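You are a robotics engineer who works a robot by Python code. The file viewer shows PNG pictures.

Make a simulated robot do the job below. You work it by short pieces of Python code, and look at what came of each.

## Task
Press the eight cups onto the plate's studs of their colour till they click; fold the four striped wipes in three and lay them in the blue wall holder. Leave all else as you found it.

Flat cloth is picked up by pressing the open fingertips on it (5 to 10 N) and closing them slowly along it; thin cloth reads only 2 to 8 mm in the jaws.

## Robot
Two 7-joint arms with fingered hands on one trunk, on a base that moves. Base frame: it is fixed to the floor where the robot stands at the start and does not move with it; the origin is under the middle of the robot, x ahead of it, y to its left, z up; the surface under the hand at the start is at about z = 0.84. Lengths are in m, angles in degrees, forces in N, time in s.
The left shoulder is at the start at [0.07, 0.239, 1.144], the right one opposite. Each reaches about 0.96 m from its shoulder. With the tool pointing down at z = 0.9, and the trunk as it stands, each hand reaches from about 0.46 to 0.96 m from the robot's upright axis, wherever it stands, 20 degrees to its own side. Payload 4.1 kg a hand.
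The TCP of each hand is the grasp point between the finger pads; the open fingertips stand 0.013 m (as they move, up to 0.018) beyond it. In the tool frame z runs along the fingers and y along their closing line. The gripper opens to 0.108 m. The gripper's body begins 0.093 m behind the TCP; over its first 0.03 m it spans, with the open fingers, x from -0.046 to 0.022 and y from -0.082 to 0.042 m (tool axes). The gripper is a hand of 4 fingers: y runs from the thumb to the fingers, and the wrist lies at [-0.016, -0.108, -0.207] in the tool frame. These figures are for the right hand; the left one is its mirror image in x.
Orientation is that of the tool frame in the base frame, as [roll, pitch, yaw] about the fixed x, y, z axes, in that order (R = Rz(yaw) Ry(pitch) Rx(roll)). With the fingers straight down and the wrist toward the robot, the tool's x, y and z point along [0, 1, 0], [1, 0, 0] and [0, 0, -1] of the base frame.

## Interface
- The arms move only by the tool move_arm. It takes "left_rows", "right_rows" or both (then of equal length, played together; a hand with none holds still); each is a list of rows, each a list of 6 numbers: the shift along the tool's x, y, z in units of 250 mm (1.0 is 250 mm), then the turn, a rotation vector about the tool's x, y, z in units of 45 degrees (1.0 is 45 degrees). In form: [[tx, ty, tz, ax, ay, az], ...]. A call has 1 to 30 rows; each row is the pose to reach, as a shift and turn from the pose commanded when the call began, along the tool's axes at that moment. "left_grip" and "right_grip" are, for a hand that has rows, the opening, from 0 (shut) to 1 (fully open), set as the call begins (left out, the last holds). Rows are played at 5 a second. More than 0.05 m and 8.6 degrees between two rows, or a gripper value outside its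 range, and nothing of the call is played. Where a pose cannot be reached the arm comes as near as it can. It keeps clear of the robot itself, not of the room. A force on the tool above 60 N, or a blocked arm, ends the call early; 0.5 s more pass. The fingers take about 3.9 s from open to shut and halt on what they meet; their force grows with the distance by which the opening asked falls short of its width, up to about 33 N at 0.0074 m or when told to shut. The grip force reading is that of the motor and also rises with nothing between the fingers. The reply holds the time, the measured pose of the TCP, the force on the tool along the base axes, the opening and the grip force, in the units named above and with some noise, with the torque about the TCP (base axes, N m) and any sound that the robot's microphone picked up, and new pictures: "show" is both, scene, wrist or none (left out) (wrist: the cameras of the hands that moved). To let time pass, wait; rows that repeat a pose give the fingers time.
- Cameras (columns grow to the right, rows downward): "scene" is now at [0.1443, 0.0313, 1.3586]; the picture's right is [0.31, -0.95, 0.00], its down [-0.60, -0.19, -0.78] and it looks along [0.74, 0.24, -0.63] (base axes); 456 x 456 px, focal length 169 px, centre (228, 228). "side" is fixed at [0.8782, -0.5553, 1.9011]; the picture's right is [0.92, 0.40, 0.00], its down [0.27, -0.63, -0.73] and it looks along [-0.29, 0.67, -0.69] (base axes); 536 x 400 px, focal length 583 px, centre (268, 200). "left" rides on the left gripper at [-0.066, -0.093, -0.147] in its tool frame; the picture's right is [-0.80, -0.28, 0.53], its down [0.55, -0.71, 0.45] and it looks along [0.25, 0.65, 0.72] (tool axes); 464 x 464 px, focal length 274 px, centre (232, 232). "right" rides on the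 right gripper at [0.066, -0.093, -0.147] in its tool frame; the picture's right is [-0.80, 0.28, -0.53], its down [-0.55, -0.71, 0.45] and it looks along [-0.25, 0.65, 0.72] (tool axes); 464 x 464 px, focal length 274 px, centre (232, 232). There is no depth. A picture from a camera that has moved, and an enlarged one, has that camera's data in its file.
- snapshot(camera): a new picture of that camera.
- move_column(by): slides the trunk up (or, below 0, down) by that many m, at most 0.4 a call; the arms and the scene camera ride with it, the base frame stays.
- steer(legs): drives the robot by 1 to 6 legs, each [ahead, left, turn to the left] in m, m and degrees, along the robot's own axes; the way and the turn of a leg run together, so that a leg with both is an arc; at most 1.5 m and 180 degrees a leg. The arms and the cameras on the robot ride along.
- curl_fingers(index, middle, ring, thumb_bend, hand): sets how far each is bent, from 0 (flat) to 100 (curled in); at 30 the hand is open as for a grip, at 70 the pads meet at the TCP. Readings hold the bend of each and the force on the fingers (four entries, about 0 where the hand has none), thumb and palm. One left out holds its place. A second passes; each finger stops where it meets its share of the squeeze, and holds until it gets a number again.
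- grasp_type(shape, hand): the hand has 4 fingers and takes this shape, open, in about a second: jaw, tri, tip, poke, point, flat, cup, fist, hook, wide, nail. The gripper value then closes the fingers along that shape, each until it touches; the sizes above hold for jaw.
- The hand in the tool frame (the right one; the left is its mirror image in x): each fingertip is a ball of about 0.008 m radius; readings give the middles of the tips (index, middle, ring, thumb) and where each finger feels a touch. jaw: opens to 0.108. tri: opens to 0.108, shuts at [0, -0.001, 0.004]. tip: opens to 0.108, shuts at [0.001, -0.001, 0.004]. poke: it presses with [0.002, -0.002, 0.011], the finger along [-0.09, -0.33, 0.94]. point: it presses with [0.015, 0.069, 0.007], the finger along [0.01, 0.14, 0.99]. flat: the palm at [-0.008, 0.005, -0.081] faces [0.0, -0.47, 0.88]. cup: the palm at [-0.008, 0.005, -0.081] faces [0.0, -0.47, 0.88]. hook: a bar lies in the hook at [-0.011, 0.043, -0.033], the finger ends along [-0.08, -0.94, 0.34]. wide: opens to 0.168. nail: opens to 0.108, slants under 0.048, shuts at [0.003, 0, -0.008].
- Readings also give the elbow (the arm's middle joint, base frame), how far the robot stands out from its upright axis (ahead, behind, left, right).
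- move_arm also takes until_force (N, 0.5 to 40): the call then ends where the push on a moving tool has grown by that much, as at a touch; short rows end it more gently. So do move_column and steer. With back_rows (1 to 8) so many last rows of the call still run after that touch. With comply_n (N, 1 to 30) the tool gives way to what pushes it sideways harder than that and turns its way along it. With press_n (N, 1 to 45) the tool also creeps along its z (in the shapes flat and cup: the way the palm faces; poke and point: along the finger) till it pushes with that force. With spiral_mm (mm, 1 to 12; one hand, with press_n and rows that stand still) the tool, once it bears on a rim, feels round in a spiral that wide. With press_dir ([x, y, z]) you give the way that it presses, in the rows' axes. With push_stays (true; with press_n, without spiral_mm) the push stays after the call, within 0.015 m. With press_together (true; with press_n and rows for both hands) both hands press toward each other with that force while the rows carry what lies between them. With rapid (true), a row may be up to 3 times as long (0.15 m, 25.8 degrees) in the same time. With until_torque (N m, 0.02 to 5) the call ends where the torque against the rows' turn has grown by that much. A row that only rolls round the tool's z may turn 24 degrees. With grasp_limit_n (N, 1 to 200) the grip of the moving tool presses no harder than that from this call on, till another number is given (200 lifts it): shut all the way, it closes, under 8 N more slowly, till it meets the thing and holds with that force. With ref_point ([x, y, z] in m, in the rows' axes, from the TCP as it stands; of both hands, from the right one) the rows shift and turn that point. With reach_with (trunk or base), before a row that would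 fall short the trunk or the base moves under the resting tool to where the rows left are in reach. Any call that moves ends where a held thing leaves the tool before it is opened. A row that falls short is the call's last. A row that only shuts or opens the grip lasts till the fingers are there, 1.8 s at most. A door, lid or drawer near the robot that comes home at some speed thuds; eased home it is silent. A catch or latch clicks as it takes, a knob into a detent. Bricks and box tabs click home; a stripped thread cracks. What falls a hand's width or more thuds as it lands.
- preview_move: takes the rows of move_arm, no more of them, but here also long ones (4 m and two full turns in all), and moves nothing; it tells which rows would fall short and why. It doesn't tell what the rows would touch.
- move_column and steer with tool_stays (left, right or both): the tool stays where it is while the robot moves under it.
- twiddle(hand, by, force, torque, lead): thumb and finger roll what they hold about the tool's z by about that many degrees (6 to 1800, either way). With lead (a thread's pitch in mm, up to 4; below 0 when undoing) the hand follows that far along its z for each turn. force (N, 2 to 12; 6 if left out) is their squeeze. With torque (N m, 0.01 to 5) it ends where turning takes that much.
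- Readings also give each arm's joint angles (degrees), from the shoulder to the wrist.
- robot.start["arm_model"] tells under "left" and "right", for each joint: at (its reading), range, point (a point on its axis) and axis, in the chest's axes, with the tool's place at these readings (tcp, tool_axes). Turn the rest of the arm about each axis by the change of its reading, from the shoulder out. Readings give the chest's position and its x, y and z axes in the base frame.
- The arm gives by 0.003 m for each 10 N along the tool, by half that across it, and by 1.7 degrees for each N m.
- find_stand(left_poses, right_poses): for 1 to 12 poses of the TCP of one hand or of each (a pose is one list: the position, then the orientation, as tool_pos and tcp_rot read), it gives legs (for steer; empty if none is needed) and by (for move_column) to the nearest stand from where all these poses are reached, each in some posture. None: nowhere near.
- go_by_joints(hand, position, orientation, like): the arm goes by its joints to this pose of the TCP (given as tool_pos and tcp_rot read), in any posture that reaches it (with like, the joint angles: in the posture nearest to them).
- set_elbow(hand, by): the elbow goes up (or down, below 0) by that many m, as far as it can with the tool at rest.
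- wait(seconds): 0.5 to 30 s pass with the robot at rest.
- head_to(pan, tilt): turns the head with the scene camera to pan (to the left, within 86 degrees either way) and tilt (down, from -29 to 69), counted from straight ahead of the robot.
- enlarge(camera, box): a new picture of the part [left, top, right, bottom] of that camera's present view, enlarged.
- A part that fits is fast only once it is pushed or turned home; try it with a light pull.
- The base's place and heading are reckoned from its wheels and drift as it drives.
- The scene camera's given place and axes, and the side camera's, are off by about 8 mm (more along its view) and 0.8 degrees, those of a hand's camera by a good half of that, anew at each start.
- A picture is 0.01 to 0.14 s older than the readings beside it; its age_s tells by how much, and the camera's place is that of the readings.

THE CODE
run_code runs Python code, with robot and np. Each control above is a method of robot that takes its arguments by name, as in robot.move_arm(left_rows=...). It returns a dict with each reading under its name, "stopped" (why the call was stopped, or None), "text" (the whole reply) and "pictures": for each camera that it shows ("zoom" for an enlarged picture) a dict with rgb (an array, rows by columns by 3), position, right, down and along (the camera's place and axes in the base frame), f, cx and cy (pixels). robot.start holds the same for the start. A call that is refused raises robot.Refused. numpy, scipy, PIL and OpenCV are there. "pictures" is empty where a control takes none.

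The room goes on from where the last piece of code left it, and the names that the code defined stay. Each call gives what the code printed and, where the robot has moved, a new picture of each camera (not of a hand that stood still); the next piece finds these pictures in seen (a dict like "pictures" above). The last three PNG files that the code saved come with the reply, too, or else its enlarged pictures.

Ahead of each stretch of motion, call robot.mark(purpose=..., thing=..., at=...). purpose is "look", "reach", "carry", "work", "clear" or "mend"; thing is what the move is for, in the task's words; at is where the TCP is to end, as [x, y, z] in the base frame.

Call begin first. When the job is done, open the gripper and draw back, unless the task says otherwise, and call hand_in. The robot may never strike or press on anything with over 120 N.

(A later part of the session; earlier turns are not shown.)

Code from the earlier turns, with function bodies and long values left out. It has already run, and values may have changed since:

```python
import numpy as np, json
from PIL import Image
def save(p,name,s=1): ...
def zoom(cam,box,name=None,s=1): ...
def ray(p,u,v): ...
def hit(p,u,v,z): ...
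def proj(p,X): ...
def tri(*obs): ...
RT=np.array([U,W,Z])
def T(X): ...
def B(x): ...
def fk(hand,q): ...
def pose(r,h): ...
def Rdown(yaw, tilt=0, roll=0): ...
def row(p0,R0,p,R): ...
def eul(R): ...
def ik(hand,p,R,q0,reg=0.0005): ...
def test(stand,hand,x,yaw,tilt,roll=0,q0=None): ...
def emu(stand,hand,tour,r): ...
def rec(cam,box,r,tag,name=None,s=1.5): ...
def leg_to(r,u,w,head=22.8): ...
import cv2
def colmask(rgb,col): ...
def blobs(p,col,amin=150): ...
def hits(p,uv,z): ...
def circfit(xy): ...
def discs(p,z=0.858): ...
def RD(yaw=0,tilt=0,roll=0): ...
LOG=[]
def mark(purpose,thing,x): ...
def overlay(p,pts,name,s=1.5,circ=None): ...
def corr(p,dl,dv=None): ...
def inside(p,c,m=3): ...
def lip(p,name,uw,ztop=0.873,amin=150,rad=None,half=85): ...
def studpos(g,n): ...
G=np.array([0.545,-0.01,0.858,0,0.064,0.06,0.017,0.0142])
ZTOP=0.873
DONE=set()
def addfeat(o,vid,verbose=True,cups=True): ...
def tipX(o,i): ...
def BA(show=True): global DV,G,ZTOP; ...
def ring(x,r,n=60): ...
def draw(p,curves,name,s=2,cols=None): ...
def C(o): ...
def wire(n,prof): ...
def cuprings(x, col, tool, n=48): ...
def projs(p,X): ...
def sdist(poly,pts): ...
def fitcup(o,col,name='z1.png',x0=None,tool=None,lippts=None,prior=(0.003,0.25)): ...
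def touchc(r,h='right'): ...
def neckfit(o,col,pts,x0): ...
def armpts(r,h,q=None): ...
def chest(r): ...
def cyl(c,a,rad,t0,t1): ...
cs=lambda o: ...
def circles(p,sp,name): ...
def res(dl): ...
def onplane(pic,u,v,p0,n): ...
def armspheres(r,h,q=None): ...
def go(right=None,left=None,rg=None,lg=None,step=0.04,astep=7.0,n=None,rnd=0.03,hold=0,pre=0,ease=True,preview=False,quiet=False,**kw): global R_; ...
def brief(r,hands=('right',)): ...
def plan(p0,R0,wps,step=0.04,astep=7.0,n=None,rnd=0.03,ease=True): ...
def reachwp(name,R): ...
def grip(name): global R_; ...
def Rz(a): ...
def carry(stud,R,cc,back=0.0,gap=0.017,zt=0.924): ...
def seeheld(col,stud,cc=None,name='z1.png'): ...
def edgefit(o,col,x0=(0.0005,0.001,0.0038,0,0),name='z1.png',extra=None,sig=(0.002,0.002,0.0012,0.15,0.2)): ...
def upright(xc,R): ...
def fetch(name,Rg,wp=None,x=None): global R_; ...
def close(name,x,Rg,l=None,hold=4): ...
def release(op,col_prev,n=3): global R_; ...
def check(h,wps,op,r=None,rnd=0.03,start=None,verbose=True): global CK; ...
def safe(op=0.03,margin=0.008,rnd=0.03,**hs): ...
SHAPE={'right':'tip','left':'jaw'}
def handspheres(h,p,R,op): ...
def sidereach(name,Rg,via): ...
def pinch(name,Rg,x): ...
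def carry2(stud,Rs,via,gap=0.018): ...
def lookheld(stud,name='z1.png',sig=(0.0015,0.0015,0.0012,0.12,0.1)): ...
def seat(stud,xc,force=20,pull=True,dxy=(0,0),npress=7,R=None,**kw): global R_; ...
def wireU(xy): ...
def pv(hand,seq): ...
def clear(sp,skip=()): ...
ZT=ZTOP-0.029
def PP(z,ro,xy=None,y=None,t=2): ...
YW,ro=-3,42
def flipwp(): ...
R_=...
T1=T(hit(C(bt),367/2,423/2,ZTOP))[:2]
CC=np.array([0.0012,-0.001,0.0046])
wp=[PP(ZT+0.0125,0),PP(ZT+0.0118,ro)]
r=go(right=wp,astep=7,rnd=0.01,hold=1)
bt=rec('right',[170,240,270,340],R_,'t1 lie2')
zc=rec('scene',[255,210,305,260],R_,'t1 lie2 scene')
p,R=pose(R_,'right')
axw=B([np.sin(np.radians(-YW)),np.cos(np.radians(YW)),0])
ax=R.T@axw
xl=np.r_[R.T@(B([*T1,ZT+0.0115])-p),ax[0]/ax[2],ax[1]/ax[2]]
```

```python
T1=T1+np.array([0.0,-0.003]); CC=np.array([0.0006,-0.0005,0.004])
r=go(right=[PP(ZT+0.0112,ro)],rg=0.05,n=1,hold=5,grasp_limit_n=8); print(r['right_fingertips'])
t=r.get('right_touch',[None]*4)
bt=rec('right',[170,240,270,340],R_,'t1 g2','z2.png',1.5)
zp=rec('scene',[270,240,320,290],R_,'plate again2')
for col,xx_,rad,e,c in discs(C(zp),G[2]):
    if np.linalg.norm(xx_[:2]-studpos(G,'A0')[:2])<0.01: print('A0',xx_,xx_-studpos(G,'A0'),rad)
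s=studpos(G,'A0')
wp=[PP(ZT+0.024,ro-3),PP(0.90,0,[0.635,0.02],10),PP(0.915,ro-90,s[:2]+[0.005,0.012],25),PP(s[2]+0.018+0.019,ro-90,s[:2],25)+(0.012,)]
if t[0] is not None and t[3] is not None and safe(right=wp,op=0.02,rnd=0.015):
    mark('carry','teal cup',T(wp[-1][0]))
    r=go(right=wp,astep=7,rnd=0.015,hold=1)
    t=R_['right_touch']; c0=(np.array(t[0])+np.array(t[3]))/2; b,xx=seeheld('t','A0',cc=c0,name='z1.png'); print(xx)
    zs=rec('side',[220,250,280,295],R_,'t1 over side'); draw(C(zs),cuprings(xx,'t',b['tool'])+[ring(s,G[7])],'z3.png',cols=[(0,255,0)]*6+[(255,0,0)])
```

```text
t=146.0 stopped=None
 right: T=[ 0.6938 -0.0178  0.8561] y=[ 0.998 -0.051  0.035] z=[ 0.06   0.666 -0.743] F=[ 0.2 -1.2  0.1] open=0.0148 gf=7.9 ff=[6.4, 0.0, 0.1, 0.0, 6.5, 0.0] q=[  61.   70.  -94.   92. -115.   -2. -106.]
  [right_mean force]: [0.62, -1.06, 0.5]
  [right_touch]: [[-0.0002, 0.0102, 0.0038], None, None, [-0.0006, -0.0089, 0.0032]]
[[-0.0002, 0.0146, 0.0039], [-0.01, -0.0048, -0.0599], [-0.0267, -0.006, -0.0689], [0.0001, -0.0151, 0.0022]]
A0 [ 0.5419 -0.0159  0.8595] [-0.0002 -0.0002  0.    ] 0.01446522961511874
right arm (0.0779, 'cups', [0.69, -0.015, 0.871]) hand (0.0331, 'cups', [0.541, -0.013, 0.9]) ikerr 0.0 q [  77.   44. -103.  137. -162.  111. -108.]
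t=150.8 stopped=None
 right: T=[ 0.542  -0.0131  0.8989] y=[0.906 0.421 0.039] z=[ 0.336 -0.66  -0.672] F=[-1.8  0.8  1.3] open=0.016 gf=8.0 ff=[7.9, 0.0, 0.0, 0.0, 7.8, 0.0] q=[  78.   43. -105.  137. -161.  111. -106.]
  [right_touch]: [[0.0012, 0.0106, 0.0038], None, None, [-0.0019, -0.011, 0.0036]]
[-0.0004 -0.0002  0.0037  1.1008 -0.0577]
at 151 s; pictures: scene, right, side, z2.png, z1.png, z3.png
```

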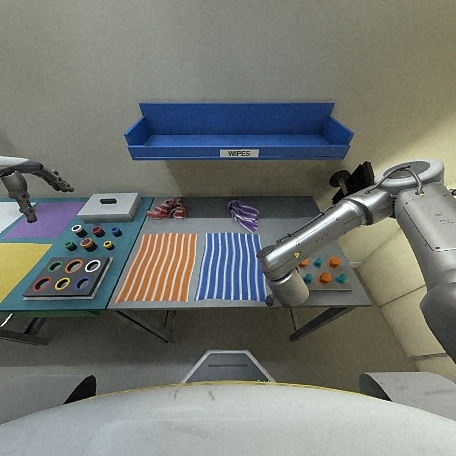

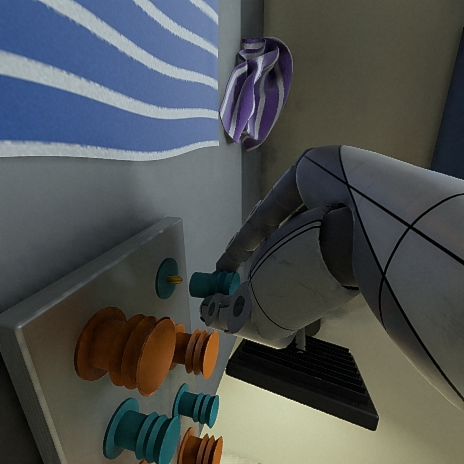

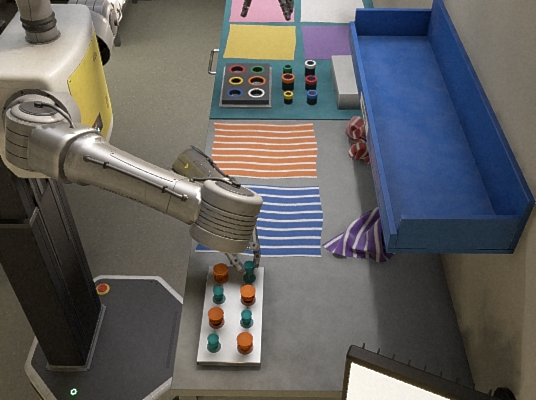

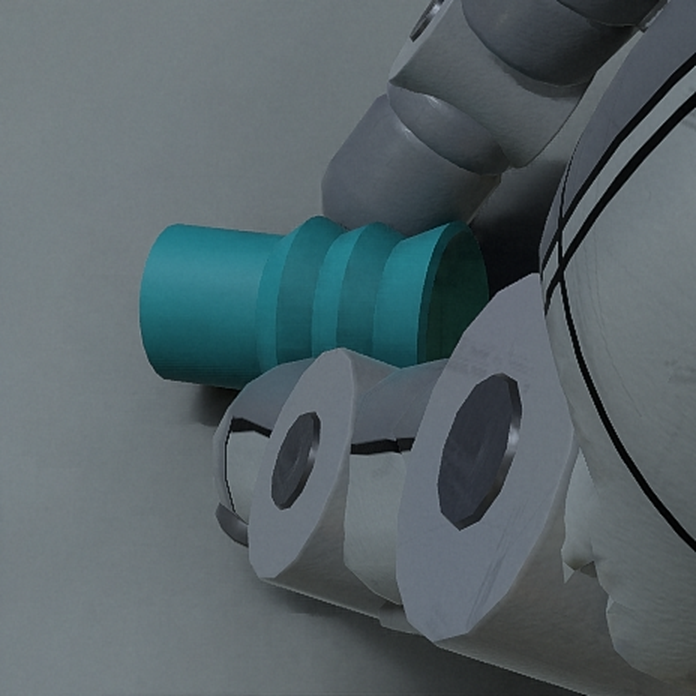

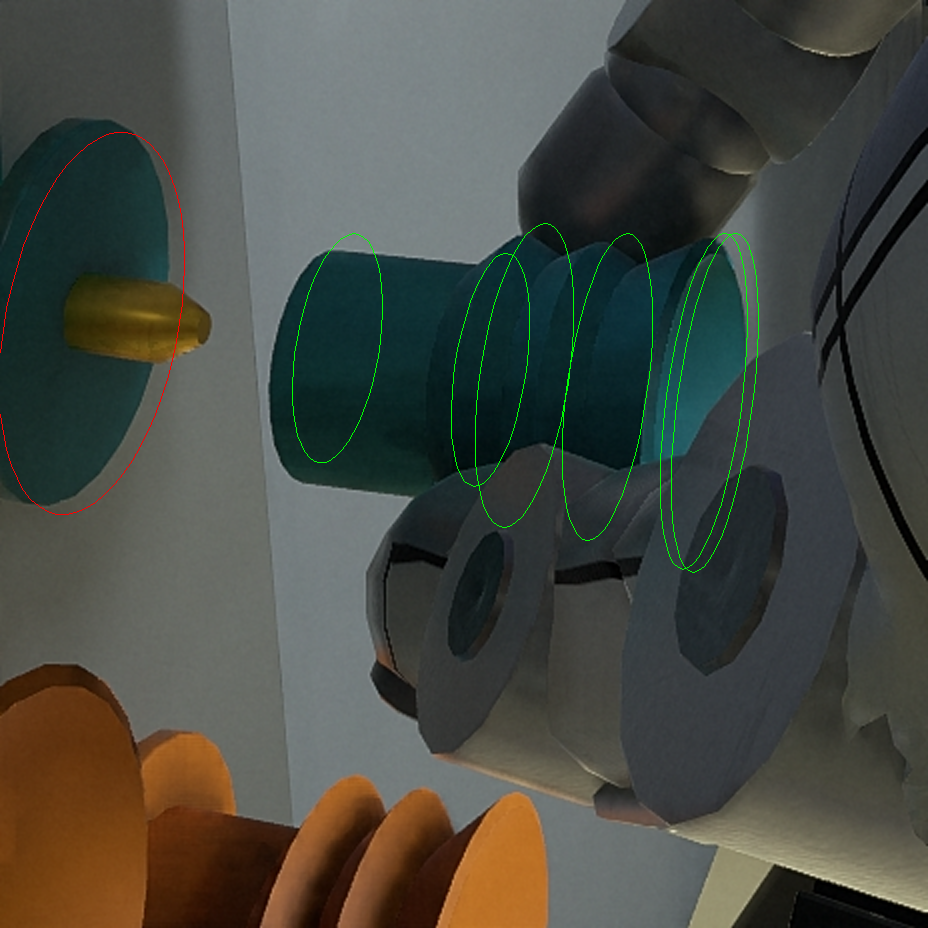

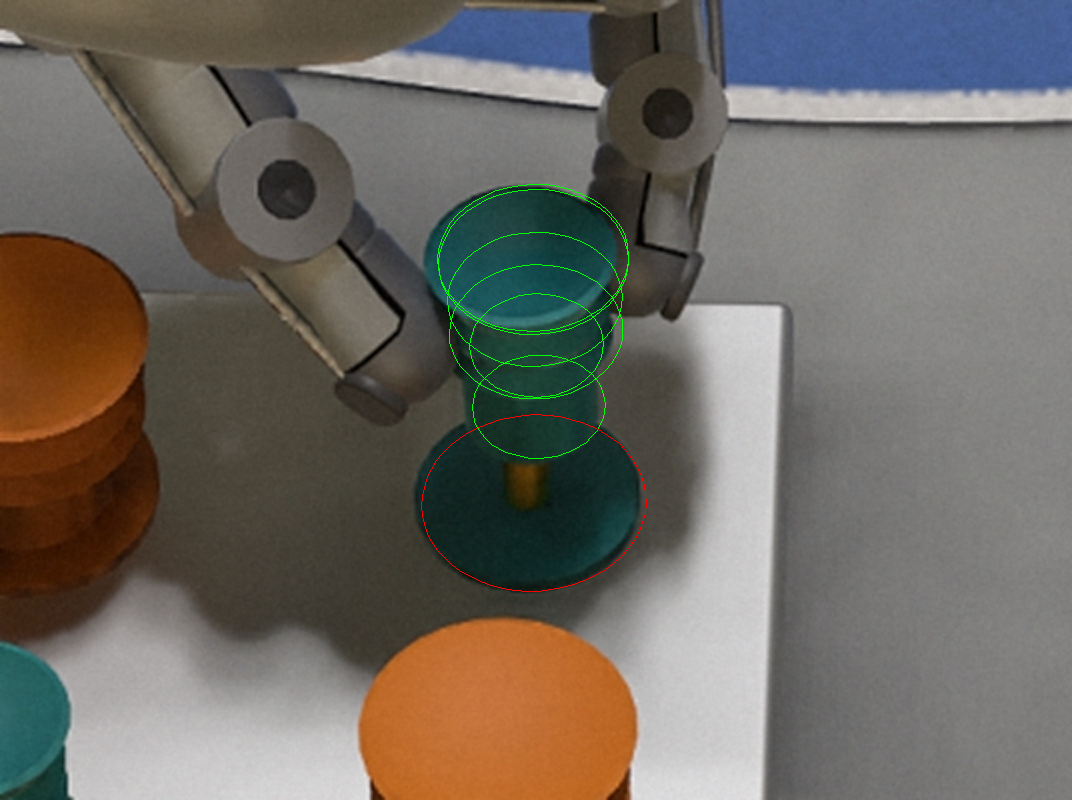

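```python
A=[];y=[]
for pic,dpx in ((C(b),np.array([-6,24])/2),(C(zs),np.array([-2,4])/2)):
    X=B(s+[0,0,0.015]); J=np.array([(proj(pic,X+B(e)*0.001)-proj(pic,X)) for e in np.eye(3)]).T
    w=1/np.linalg.norm(J[0]); A.append(J*w); y.append(dpx*w)
dd=np.linalg.lstsq(np.vstack(A),np.concatenate(y),rcond=None)[0]; print('neck relative to model, mm',dd, np.vstack(A)@dd-np.concatenate(y))
if np.linalg.norm(dd[:2])<3:
    ok=seat('A0',xx,force=15,dxy=-dd[:2]/1000,grasp_limit_n=12,rg=0.05,R=pose(R_,'right')[1]); print(ok)
    b=rec('right',[150,235,260,345],R_,'A0 seated','z1.png',1.5)
```

```text
neck relative to model, mm [-0.5581 -1.2246  0.042 ] [ 0.3398 -0.4198 -0.3551  0.4132]
t=151.7 stopped=None
 right: T=[ 0.5411 -0.012   0.8941] y=[0.906 0.421 0.04 ] z=[ 0.336 -0.66  -0.672] F=[-0.1 -0.3  1.2] open=0.0176 gf=12.2 ff=[11.6, 0.0, 0.1, 0.0, 11.5, 0.0] q=[  80.   41. -109.  136. -160.  111. -102.]
  [right_touch]: [[0.0006, 0.0111, 0.0041], None, None, [0.0006, -0.011, 0.0028]]
neck off [0.0003 0.0002 0.    ]
t=153.6 stopped=None
 right: T=[ 0.5409 -0.0107  0.8796] y=[0.906 0.421 0.04 ] z=[ 0.336 -0.66  -0.672] F=[-0.6 -0.8 11. ] open=0.0172 gf=11.9 ff=[11.4, 0.0, 0.1, 0.0, 12.0, 0.1] q=[  79.   40. -110.  134. -162.  110. -102.]
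  [right_mean force]: [-0.69, -0.31, 5.75]
  [right_touch]: [[0.0013, 0.0115, 0.0036], None, None, [0.0002, -0.0111, 0.0033]]
neck over plate -0.0001
False
at 154 s; pictures: scene, right, side, z1.png
```

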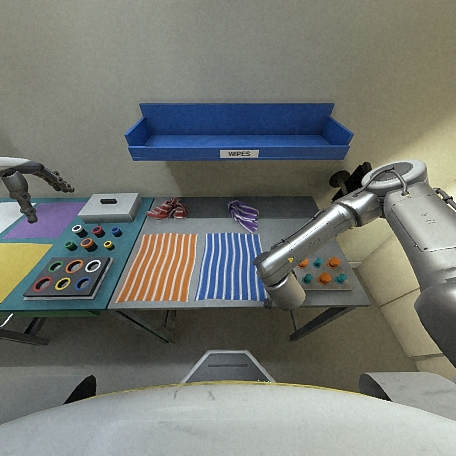

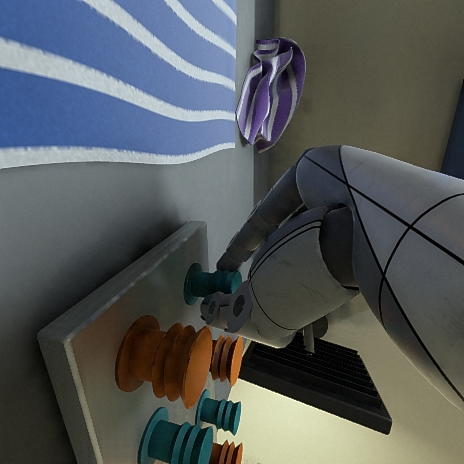

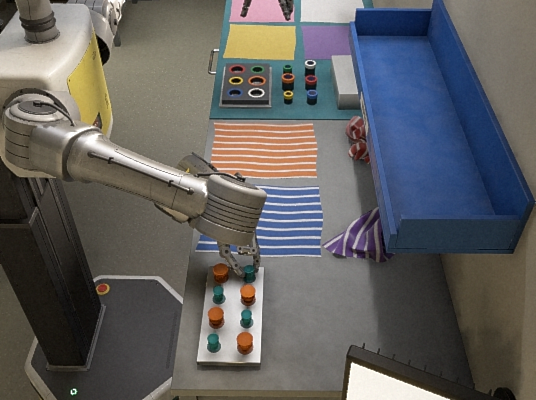

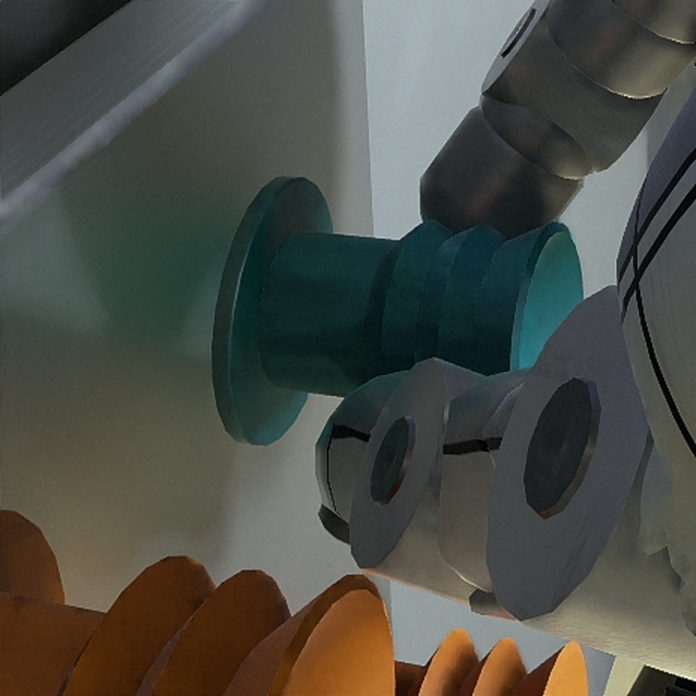

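```python
dn=[float(v) for v in pose(R_,'right')[1].T@np.array([0,0,-1.])]
R_=robot.move_arm(right_rows=[[0]*6]*6,press_n=18,press_dir=dn); brief(R_)
b=rec('right',[150,235,260,345],R_,'A0 seated2','z1.png',1.5)
```

```text
t=155.3 stopped=None
 right: T=[ 0.541  -0.0112  0.8751] y=[0.906 0.421 0.04 ] z=[ 0.337 -0.661 -0.671] F=[-0.7 -1.6 12.2] open=0.0168 gf=12.1 ff=[10.1, 0.0, 0.1, 0.0, 11.4, 0.0] q=[  79.   40. -110.  134. -162.  110. -102.]
  [right_mean force]: [0.62, -1.5, 12.56]
  [right_touch]: [[0.0007, 0.0111, 0.004], None, None, [0.0006, -0.0108, 0.0027]]
  [heard]: snap
at 155 s; pictures: scene, right, side, z1.png
```

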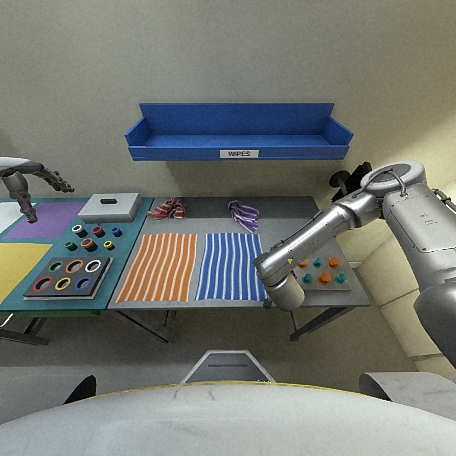

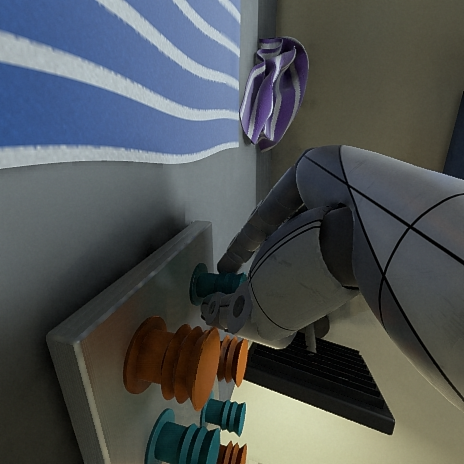

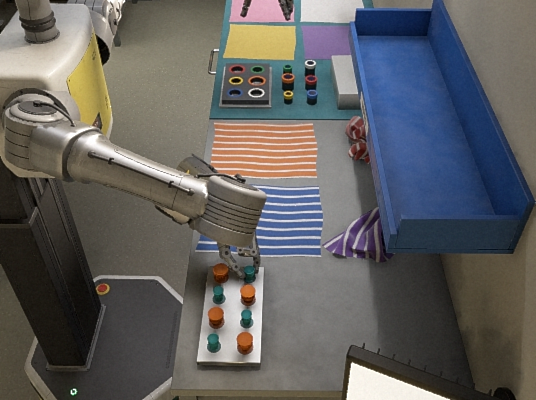

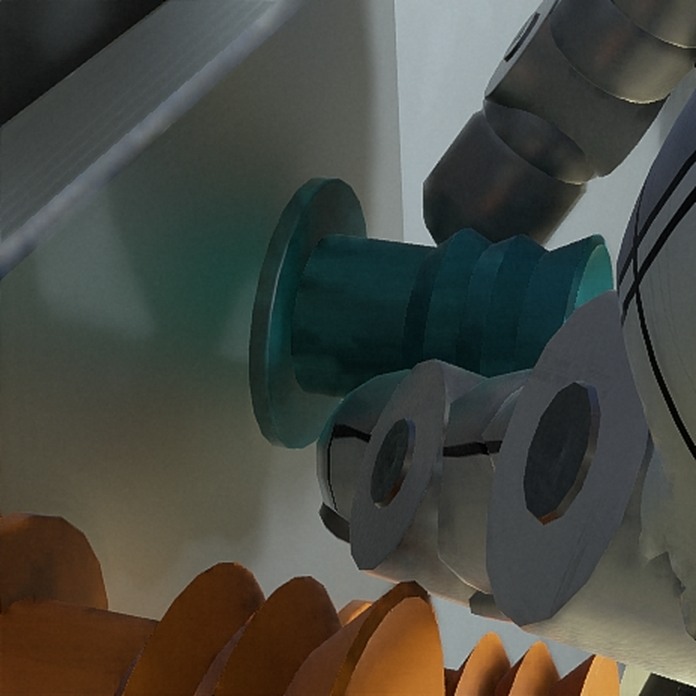

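```python
R_=robot.move_arm(right_rows=[[0]*6]*3,press_n=1,press_dir=[-v for v in dn]); brief(R_)
mark('clear','teal cup',T(pose(R_,'right')[0]))
R_=robot.move_arm(right_rows=[[float(v*0.001/0.25) for v in dn]+[0]*3]*3,right_grip=0.45); brief(R_); DONE.add('A0')
print(R_['trunk travel left (down, up)'],T(pose(R_,'left')[0]))
def emu2(stand,tourR,tourL):
    # stand: (u,w,chest z); poses in table axes
    c,Rc=chest(R_); bu,bw=T(list(R_['robot x, y, heading'][:2])+[0])[:2]
    sh=np.array([bu-stand[0],bw-stand[1],c[2]-stand[2]]); args={}
    for h,tour in(('right',tourR),('left',tourL)):
        if tour is None: continue
        p0,R0=pose(R_,h); args[h+'_rows']=[row(p0,R0,B(np.array(x)+sh),R) for x,R in tour]
    return [l for l in robot.preview_move(**args)['text'].split('\n') if 'fingertips' not in l]
def pair(u,z,wc,half,tilt=0,yaw=0,roll=0): return ((u,wc-half,z),RD(yaw,tilt,roll)),((u,wc+half,z),RD(-yaw,tilt,-roll))
for st in [(0.03,0.2,1.335),(0.0,0.2,1.335),(0.03,0.2,1.40),(0.078,0.215,1.40)]:
    tour=[pair(0.6,0.95,0.19,0.15),pair(0.612,0.856,0.19,0.097),pair(0.52,0.94,0.19,0.097,15),pair(0.43,0.865,0.19,0.097,30),pair(0.48,0.86,0.19,0.097,0),pair(0.6,1.33,0.19,0.097,10),pair(0.89,1.3,0.19,0.097,10),pair(0.89,1.185,0.19,0.097,10)]
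    print(st,emu2(st,[t[0] for t in tour],[t[1] for t in tour]))
```

```text
t=156.4 stopped=None
 right: T=[ 0.5417 -0.0119  0.8773] y=[0.906 0.421 0.039] z=[ 0.336 -0.66  -0.672] F=[ 0.2  0.6 -7.8] open=0.016 gf=11.8 ff=[11.4, 0.1, 0.0, 0.1, 11.5, 0.0] q=[  79.   40. -110.  134. -162.  110. -101.]
  [right_mean force]: [-0.13, -0.29, -1.5]
  [right_touch]: [[0.0001, 0.0116, 0.0042], None, None, [0.0, -0.0097, 0.0024]]
t=159.3 stopped=None
 right: T=[ 0.545  -0.0104  0.8801] y=[0.908 0.419 0.033] z=[ 0.33  -0.662 -0.673] F=[9.3 3.3 6.7] open=0.0496 gf=0.0 ff=[0.1, 0.0, 0.0, 0.0, 11.1, 0.0] q=[  80.   40. -110.  134. -160.  109. -101.]
  [right_mean force]: [7.45, 6.37, 6.67]
  [right_touch]: [None, None, None, [0.0049, -0.0484, -0.0184]]
[-0.749, 0.191] [0.5696 0.6755 1.151 ]
(0.03, 0.2, 1.335) ['every row is in reach']
(0.0, 0.2, 1.335) ['every row is in reach']
(0.03, 0.2, 1.4) ['every row is in reach']
(0.078, 0.215, 1.4) ['left hand would fall short: row 6 (row 6: joint 4, 6 at its end (1 is at the shoulder); short by 0.205 m and 4.0 degrees; another posture of the arm reaches the last pose; with reach_with the robot looks for a place from which the rows are in reach)', 'right hand would fall short: row 4 (row 4: joint 3, 5, 6 at its end (1 is at the shoulder); short by 0.025 m and 3.0 degrees; another posture of the arm reaches the last pose; with reach_with the robot looks for a place from which the rows are in reach)']
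at 159 s; pictures: scene, right, side
```

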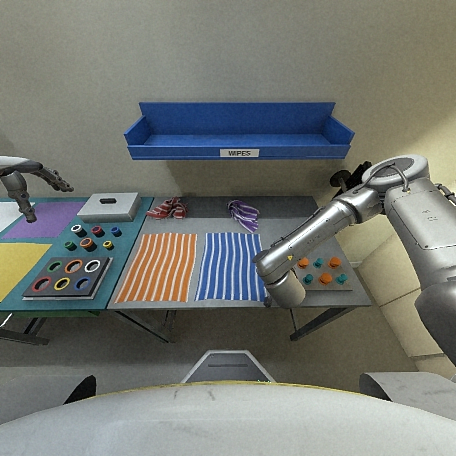

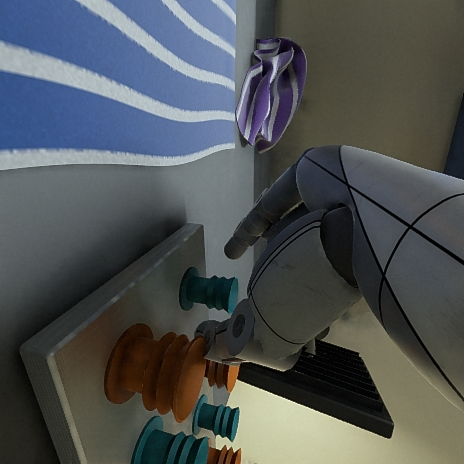

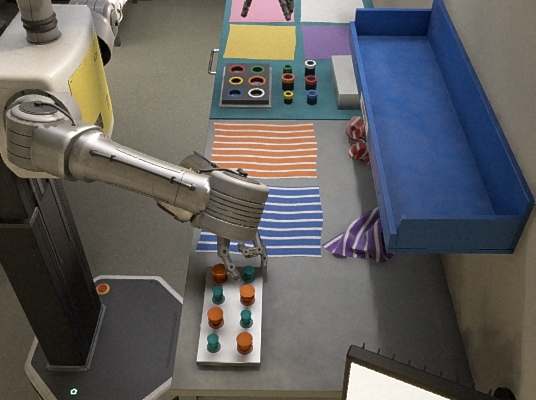

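```python
p0,R0=pose(R_,'right'); p=T(p0)
wp=[(B(p+[0.004,0.004,0.01]),R0,0.012),(B(p+[0.012,0.02,0.04]),R0,0.025),(B([0.65,0.04,0.93]),RD(0,0,0))]
if safe(right=wp,op=0.05,margin=0.0,rnd=0.015):
    mark('clear','teal cup',[0.65,0.04,0.93])
    r=go(right=wp,rnd=0.015)
    mark('reach','blue wipe',[0.6,0.09,0.95])
    R_=robot.grasp_type(shape='jaw',hand='right'); SHAPE['right']='jaw'
    R_=robot.move_column(by=0.095)
    R_=robot.steer(legs=[leg_to(R_,0.025,0.215,22.8)]); brief(R_,('right','left')); print(T(list(R_['robot x, y, heading'][:2])+[0]),R_['robot x, y, heading'],R_['chest position'])
    zp=rec('scene',[260,225,360,325],R_,'plate done','z1.png',1.7)
    zs=rec('side',[180,250,290,380],R_,'plate done side','z2.png',1.7)
    zb=rec('scene',[180,215,290,325],R_,'blue flat','z3.png',2)
```

```text
right arm (0.1304, 'cups', [0.551, -0.003, 0.897]) hand (0.0315, 'cups', [0.551, -0.003, 0.897]) ikerr 0.0 q [  78.   61.  -86.  116. -133.   66.  -95.]
t=162.3 stopped=None
 right: T=[0.646  0.0391 0.9289] y=[1.    0.002 0.005] z=[ 0.005 -0.003 -1.   ] F=[-1.1  0.1 -0.1] open=0.0524 gf=0.1 ff=[0.0, 0.1, 0.1, 0.0, 0.0, 0.0] q=[  87.   60.  -97.  117. -133.   61.  -88.]
t=166.6 stopped=None
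 right: T=[0.5933 0.0416 1.0241] y=[1.    0.007 0.005] z=[ 0.005 -0.002 -1.   ] F=[-0.5 -0.1  0.2] open=0.1056 gf=0.1 ff=[0.0, 0.0, 0.0, 0.0, 0.0, 0.1] q=[  86.   60.  -97.  117. -134.   61.  -88.]
 left: T=[0.5135 0.6777 1.2465] y=[ 1.    -0.002 -0.003] z=[-0.003 -0.002 -1.   ] F=[-1.9  0.5 -0.2] open=0.1076 gf=0.1 ff=[0.0, 0.0, 0.1, 0.1, 0.0, 0.0] q=[ -1.  85.  22. 133.  76. -81.  41.]
[0.0233 0.2118 0.    ] [-0.0606, 0.2043, 22.9] [-0.0578, 0.2079, 1.3391]
at 167 s; pictures: scene, right, left, side, z1.png, z2.png, z3.png
```

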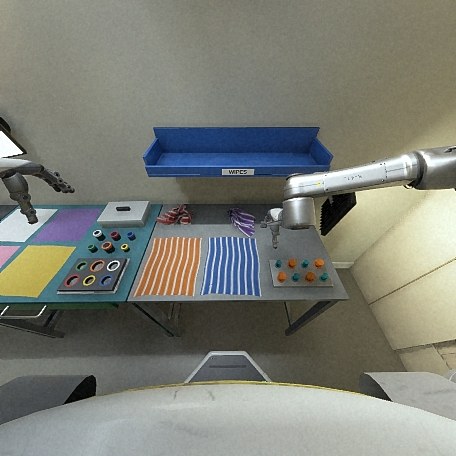

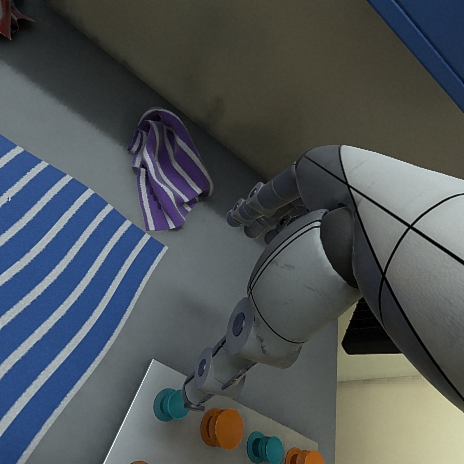

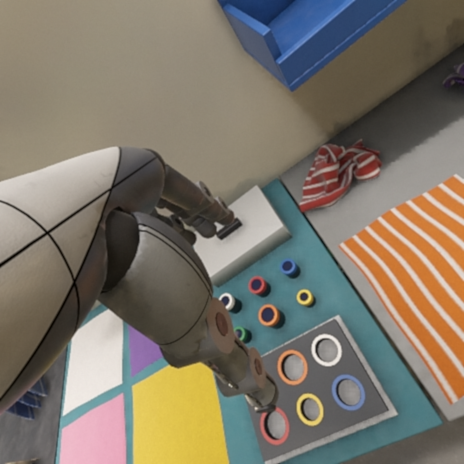

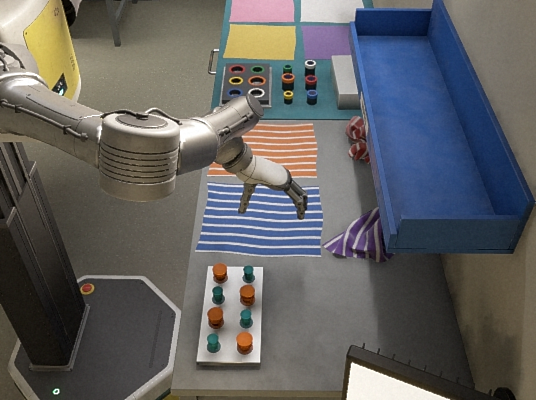

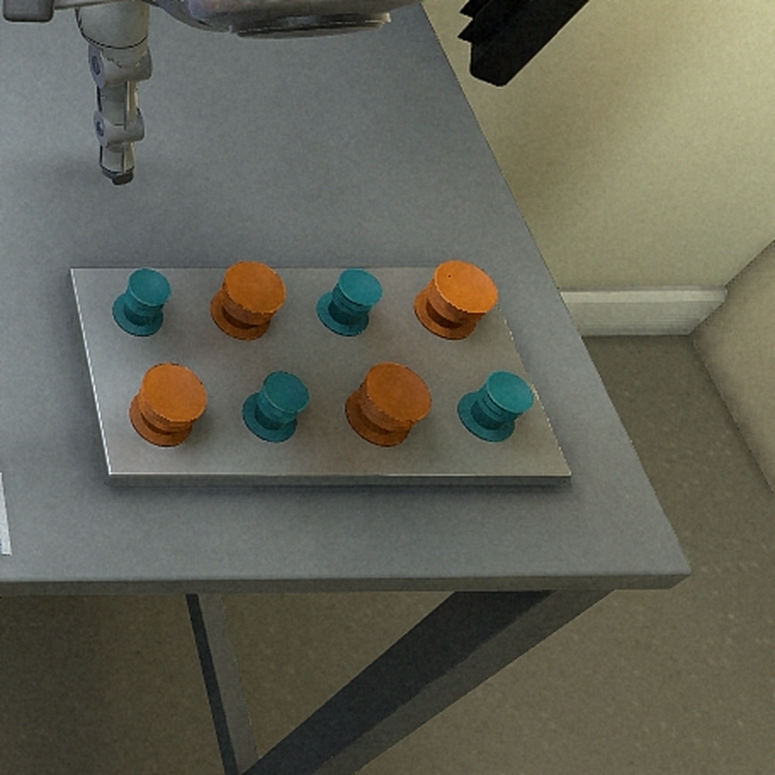

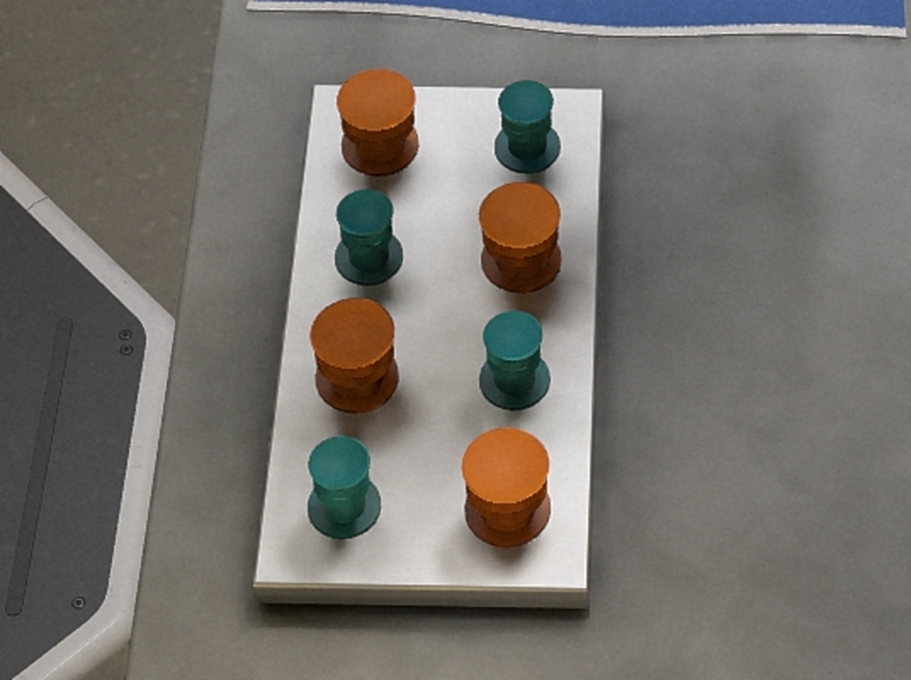

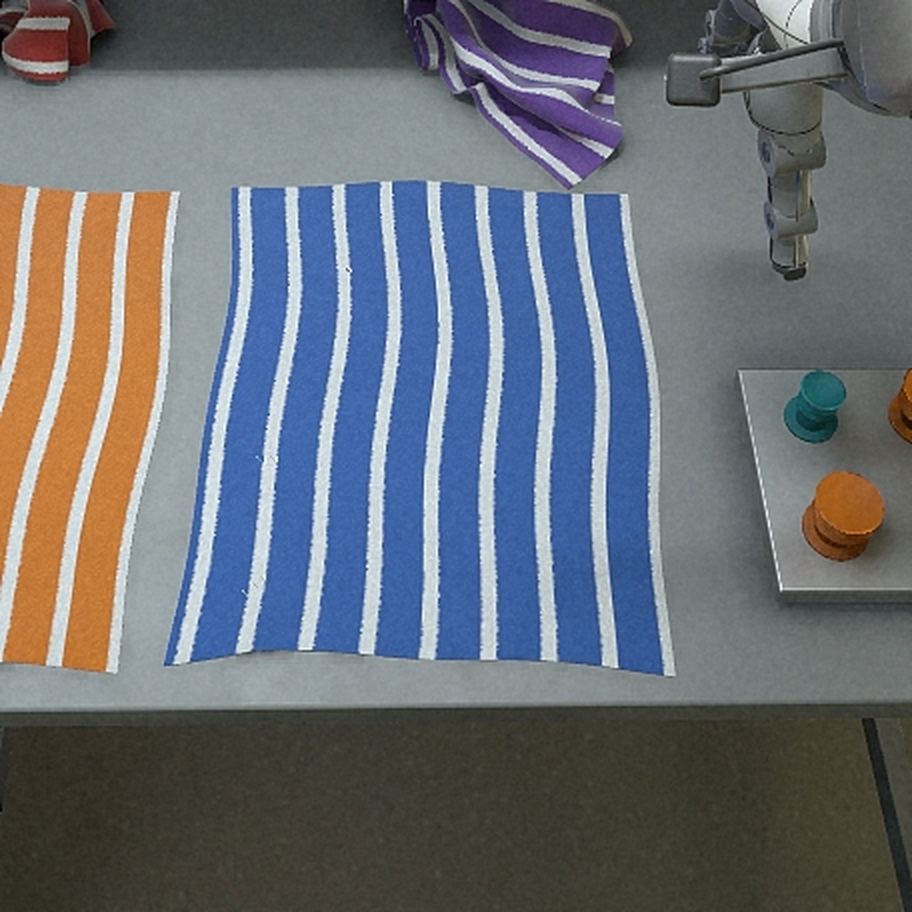

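```python
def topview(cam,ur,wr,z,name,px=2400,pts=None,grid=0.05,pic=None):
    base=C(dict(robot.snapshot(camera=cam)['pictures'][cam],cam=cam)) if pic is None else None
    if pic is None:
        cs4=np.array([proj(base,B([u,w,z])) for u in ur for w in wr]); lo=cs4.min(0)-3; hi=cs4.max(0)+3
        H,W_=base['rgb'].shape[:2]; box=[int(max(0,lo[0])),int(max(0,lo[1])),int(min(W_,hi[0]+1)),int(min(H,hi[1]+1))]
        pic=rec(cam,box,R_,'top')
    p=C(pic)
    us=np.arange(ur[1],ur[0],-1/px); ws=np.arange(wr[1],wr[0],-1/px); UU,WW=np.meshgrid(us,ws,indexing='ij')
    X=np.stack([UU,WW,np.full_like(UU,z)],-1).reshape(-1,3)@RT; uv=projs(p,X).reshape(UU.shape+(2,)).astype(np.float32)-0.5
    im=cv2.remap(np.asarray(p['rgb']).astype(np.uint8),uv[...,0],uv[...,1],cv2.INTER_CUBIC)
    raw=im.copy()
    f=lambda u,w:(int(round((wr[1]-w)*px)),int(round((ur[1]-u)*px)))
    ov=im.copy()
    for u in np.arange(np.ceil(ur[0]/grid)*grid,ur[1],grid): cv2.line(ov,f(u,wr[0]),f(u,wr[1]),(255,255,0),1); cv2.putText(im,f'{u:.2f}',(2,f(u,0)[1]-3),0,0.45,(255,255,0),1); cv2.putText(ov,f'{u:.2f}',(2,f(u,0)[1]-3),0,0.45,(255,255,0),1)
    for w in np.arange(np.ceil(wr[0]/grid)*grid,wr[1],grid): cv2.line(ov,f(ur[0],w),f(ur[1],w),(255,255,0),1); cv2.putText(im,f'{w:.2f}',(f(0,w)[0]+2,12),0,0.45,(255,255,0),1); cv2.putText(ov,f'{w:.2f}',(f(0,w)[0]+2,12),0,0.45,(255,255,0),1)
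    im=cv2.addWeighted(ov,0.4,im,0.6,0)
    for q in pts or []: cv2.drawMarker(im,f(q[0],q[1]),(0,255,0),cv2.MARKER_CROSS,14,2)
    if name: Image.fromarray(im).save(name)
    return pic,raw
ZC=ZT+0.002
topview('scene',(0.37,1.0),(-0.06,0.66),ZC,'z1.png',px=1500,pts=[studpos(G,'A0')])
topview('side',(0.37,0.80),(-0.06,0.66),ZC,'z2.png',px=1500);
```

```text
at 167 s; pictures: z1.png, z2.png
```

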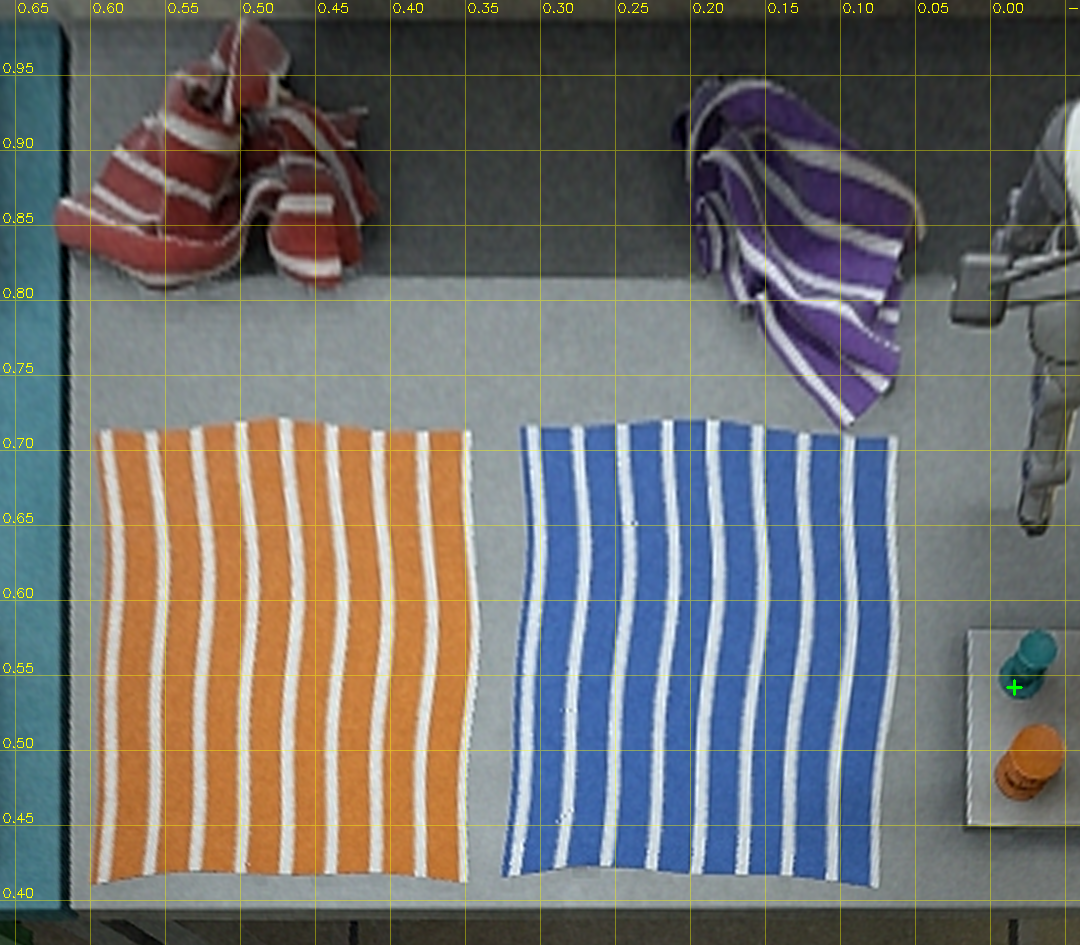

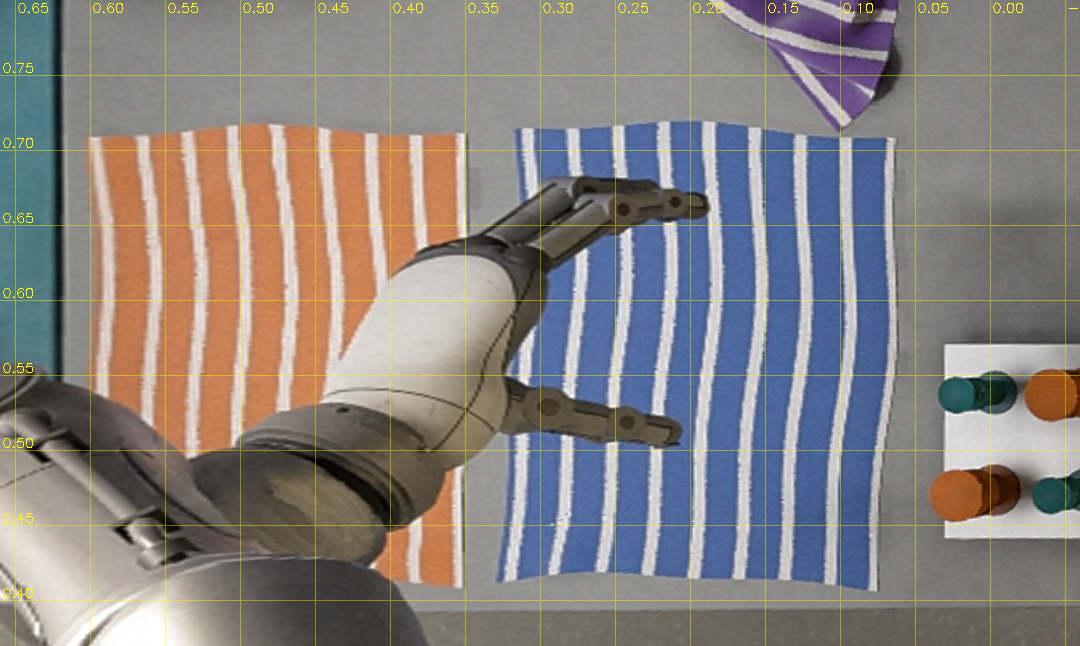

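```python
def two(r_,l_,tilt=0,yaw=0,roll=0,step=None):
    a=(B(r_),RD(yaw,tilt,roll)); b=(B(l_),RD(-yaw,tilt,-roll))
    return (a+(step,),b+(step,)) if step else (a,b)
def both(seq,**kw): return go(right=[s_[0] for s_ in seq],left=[s_[1] for s_ in seq],**kw)
def safe2(seq,**kw): return safe(right=[s_[0] for s_ in seq],left=[s_[1] for s_ in seq],**kw)
def mark2(purpose,thing,s_): mark(purpose,thing,T(s_[0][0]))
PR=np.array([0.611,0.090]);PL=np.array([0.617,0.283]); ZP=ZT+0.0135
seq=[two([*PR,0.90],[*PL,0.91]),two([*PR,ZP+0.003],[*PL,ZP+0.003],step=0.015)]
if safe2(seq,op=0.06):
    mark2('reach','blue wipe',seq[-1])
    r=both(seq,rg=0.38,lg=0.38,grasp_limit_n=15)
```

```text
right arm (0.133, 'cups', [0.611, 0.09, 0.859]) hand (0.0586, 'cups', [0.611, 0.09, 0.859]) ikerr 0.0 q [  72.   41.  -99.   98. -149.   58.  -81.]
left arm (0.1277, 'table', [0.617, 0.283, 0.859]) hand (0.1582, 'holder floor', [0.568, 0.47, 1.069]) ikerr 0.0 q [ 31.  27. -62. 101.   5. -77.  72.]
t=171.6 stopped=None
 right: T=[0.6112 0.0902 0.8585] y=[ 1.    -0.002  0.002] z=[ 0.002 -0.002 -1.   ] F=[-0.2  0.1 -0.6] open=0.0408 gf=0.1 ff=[0.0, 0.0, 0.1, 0.0, 0.0, 0.1] q=[  71.   42.  -98.   99. -149.   59.  -81.]
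 left: T=[0.6162 0.2826 0.8588] y=[ 1.    -0.002 -0.003] z=[-0.003  0.    -1.   ] F=[-1.5  0.4  1.5] open=0.0416 gf=0.2 ff=[0.0, 0.1, 0.0, 0.0, 0.1, 0.1] q=[ 32.  27. -63. 102.   5. -78.  73.]
at 172 s; pictures: scene, right, left, side
```

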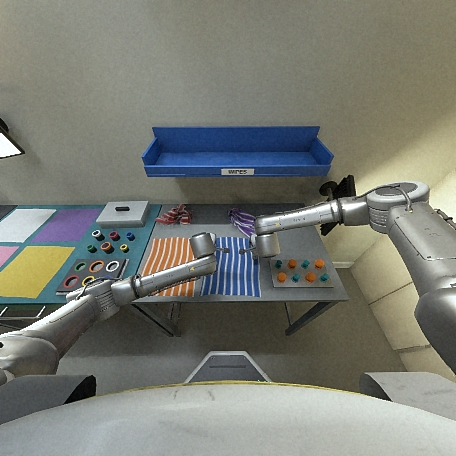

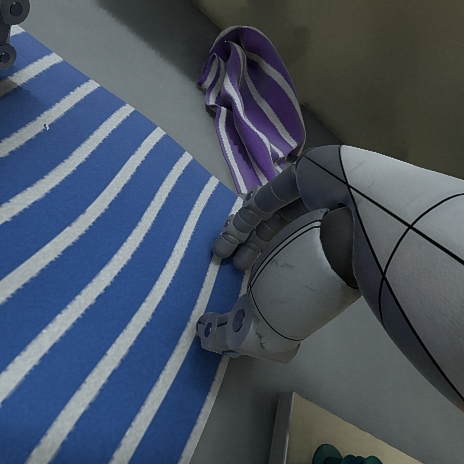

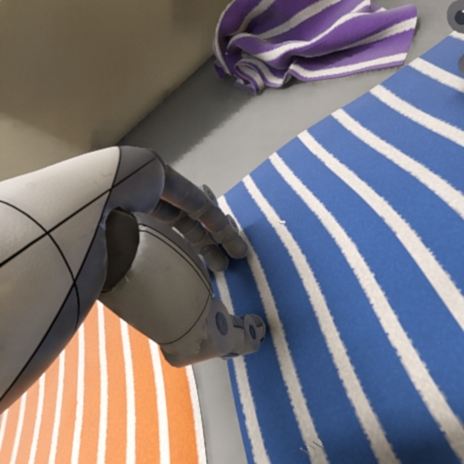

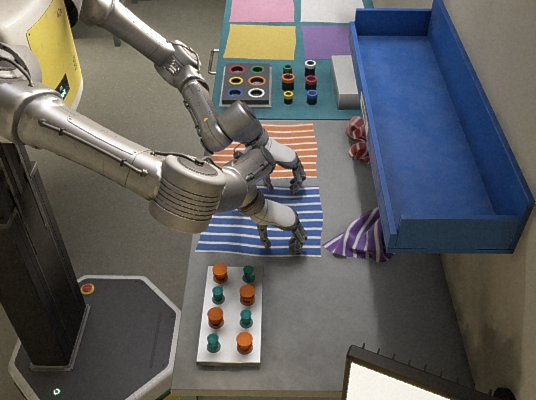

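```python
def still(hands,n,**kw):
    global R_
    R_=robot.move_arm(**{h+'_rows':[[0]*6]*n for h in hands},**kw); LOG.append(R_); brief(R_,tuple(hands)); return R_
HH=('right','left')
mark2('work','blue wipe',seq[-1])
r=still(HH,4,press_n=7)
r=still(HH,9,press_n=7,right_grip=0.0,left_grip=0.0)
print(r['right_fingertips'],r['left_fingertips'])
rec('right',[130,190,310,370],R_,'pinch r','z1.png',1.7); rec('left',[150,190,330,370],R_,'pinch l','z2.png',1.7); rec('side',[190,160,350,280],R_,'pinch s','z3.png',1.7);
```

```text
t=172.9 stopped=None
 right: T=[0.6122 0.0901 0.8532] y=[ 1.    -0.002  0.005] z=[ 0.005 -0.002 -1.   ] F=[-0.5  0.1  9.1] open=0.0412 gf=0.1 ff=[0.0, 0.0, 0.0, 0.0, 0.1, 0.0] q=[  71.   41.  -98.   98. -150.   59.  -80.]
 left: T=[0.6163 0.2822 0.8545] y=[ 1.    -0.002 -0.003] z=[-0.003  0.    -1.   ] F=[-1.   0.3  1.8] open=0.0416 gf=0.0 ff=[0.0, 0.1, 0.0, 0.0, 0.0, 0.1] q=[ 32.  27. -63. 102.   5. -78.  73.]
  [left_mean force]: [-0.96, -0.35, 1.89]
  [right_mean force]: [-0.02, 0.43, 4.26]
t=177.6 stopped=None
 right: T=[0.611  0.0908 0.8532] y=[ 1.    -0.002 -0.   ] z=[-0.  0. -1.] F=[0.2 0.8 6.5] open=0.0 gf=15.0 ff=[0.1, 0.1, 0.0, 0.0, 0.1, 0.0] q=[  71.   41.  -98.   98. -150.   59.  -81.]
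 left: T=[0.6163 0.2819 0.8525] y=[ 1.    -0.003 -0.002] z=[-0.002  0.    -1.   ] F=[-1.4  0.5  7. ] open=0.0 gf=15.2 ff=[0.0, 0.0, 0.0, 0.0, 0.1, 0.0] q=[ 31.  27. -63. 101.   5. -77.  73.]
  [left_mean force]: [-1.72, -0.41, 6.66]
  [right_mean force]: [-0.13, 0.28, 6.37]
[[0.0074, 0.0011, 0.0041], [-0.0096, 0.0024, 0.004], [-0.0267, 0.0009, 0.0001], [-0.0004, -0.0131, 0.0029]] [[-0.0114, 0.0023, 0.0035], [0.01, -0.0023, 0.0042], [0.0266, 0.0008, 0.0015], [-0.002, -0.0044, 0.0032]]
at 178 s; pictures: scene, right, left, side, z1.png, z2.png, z3.png
```

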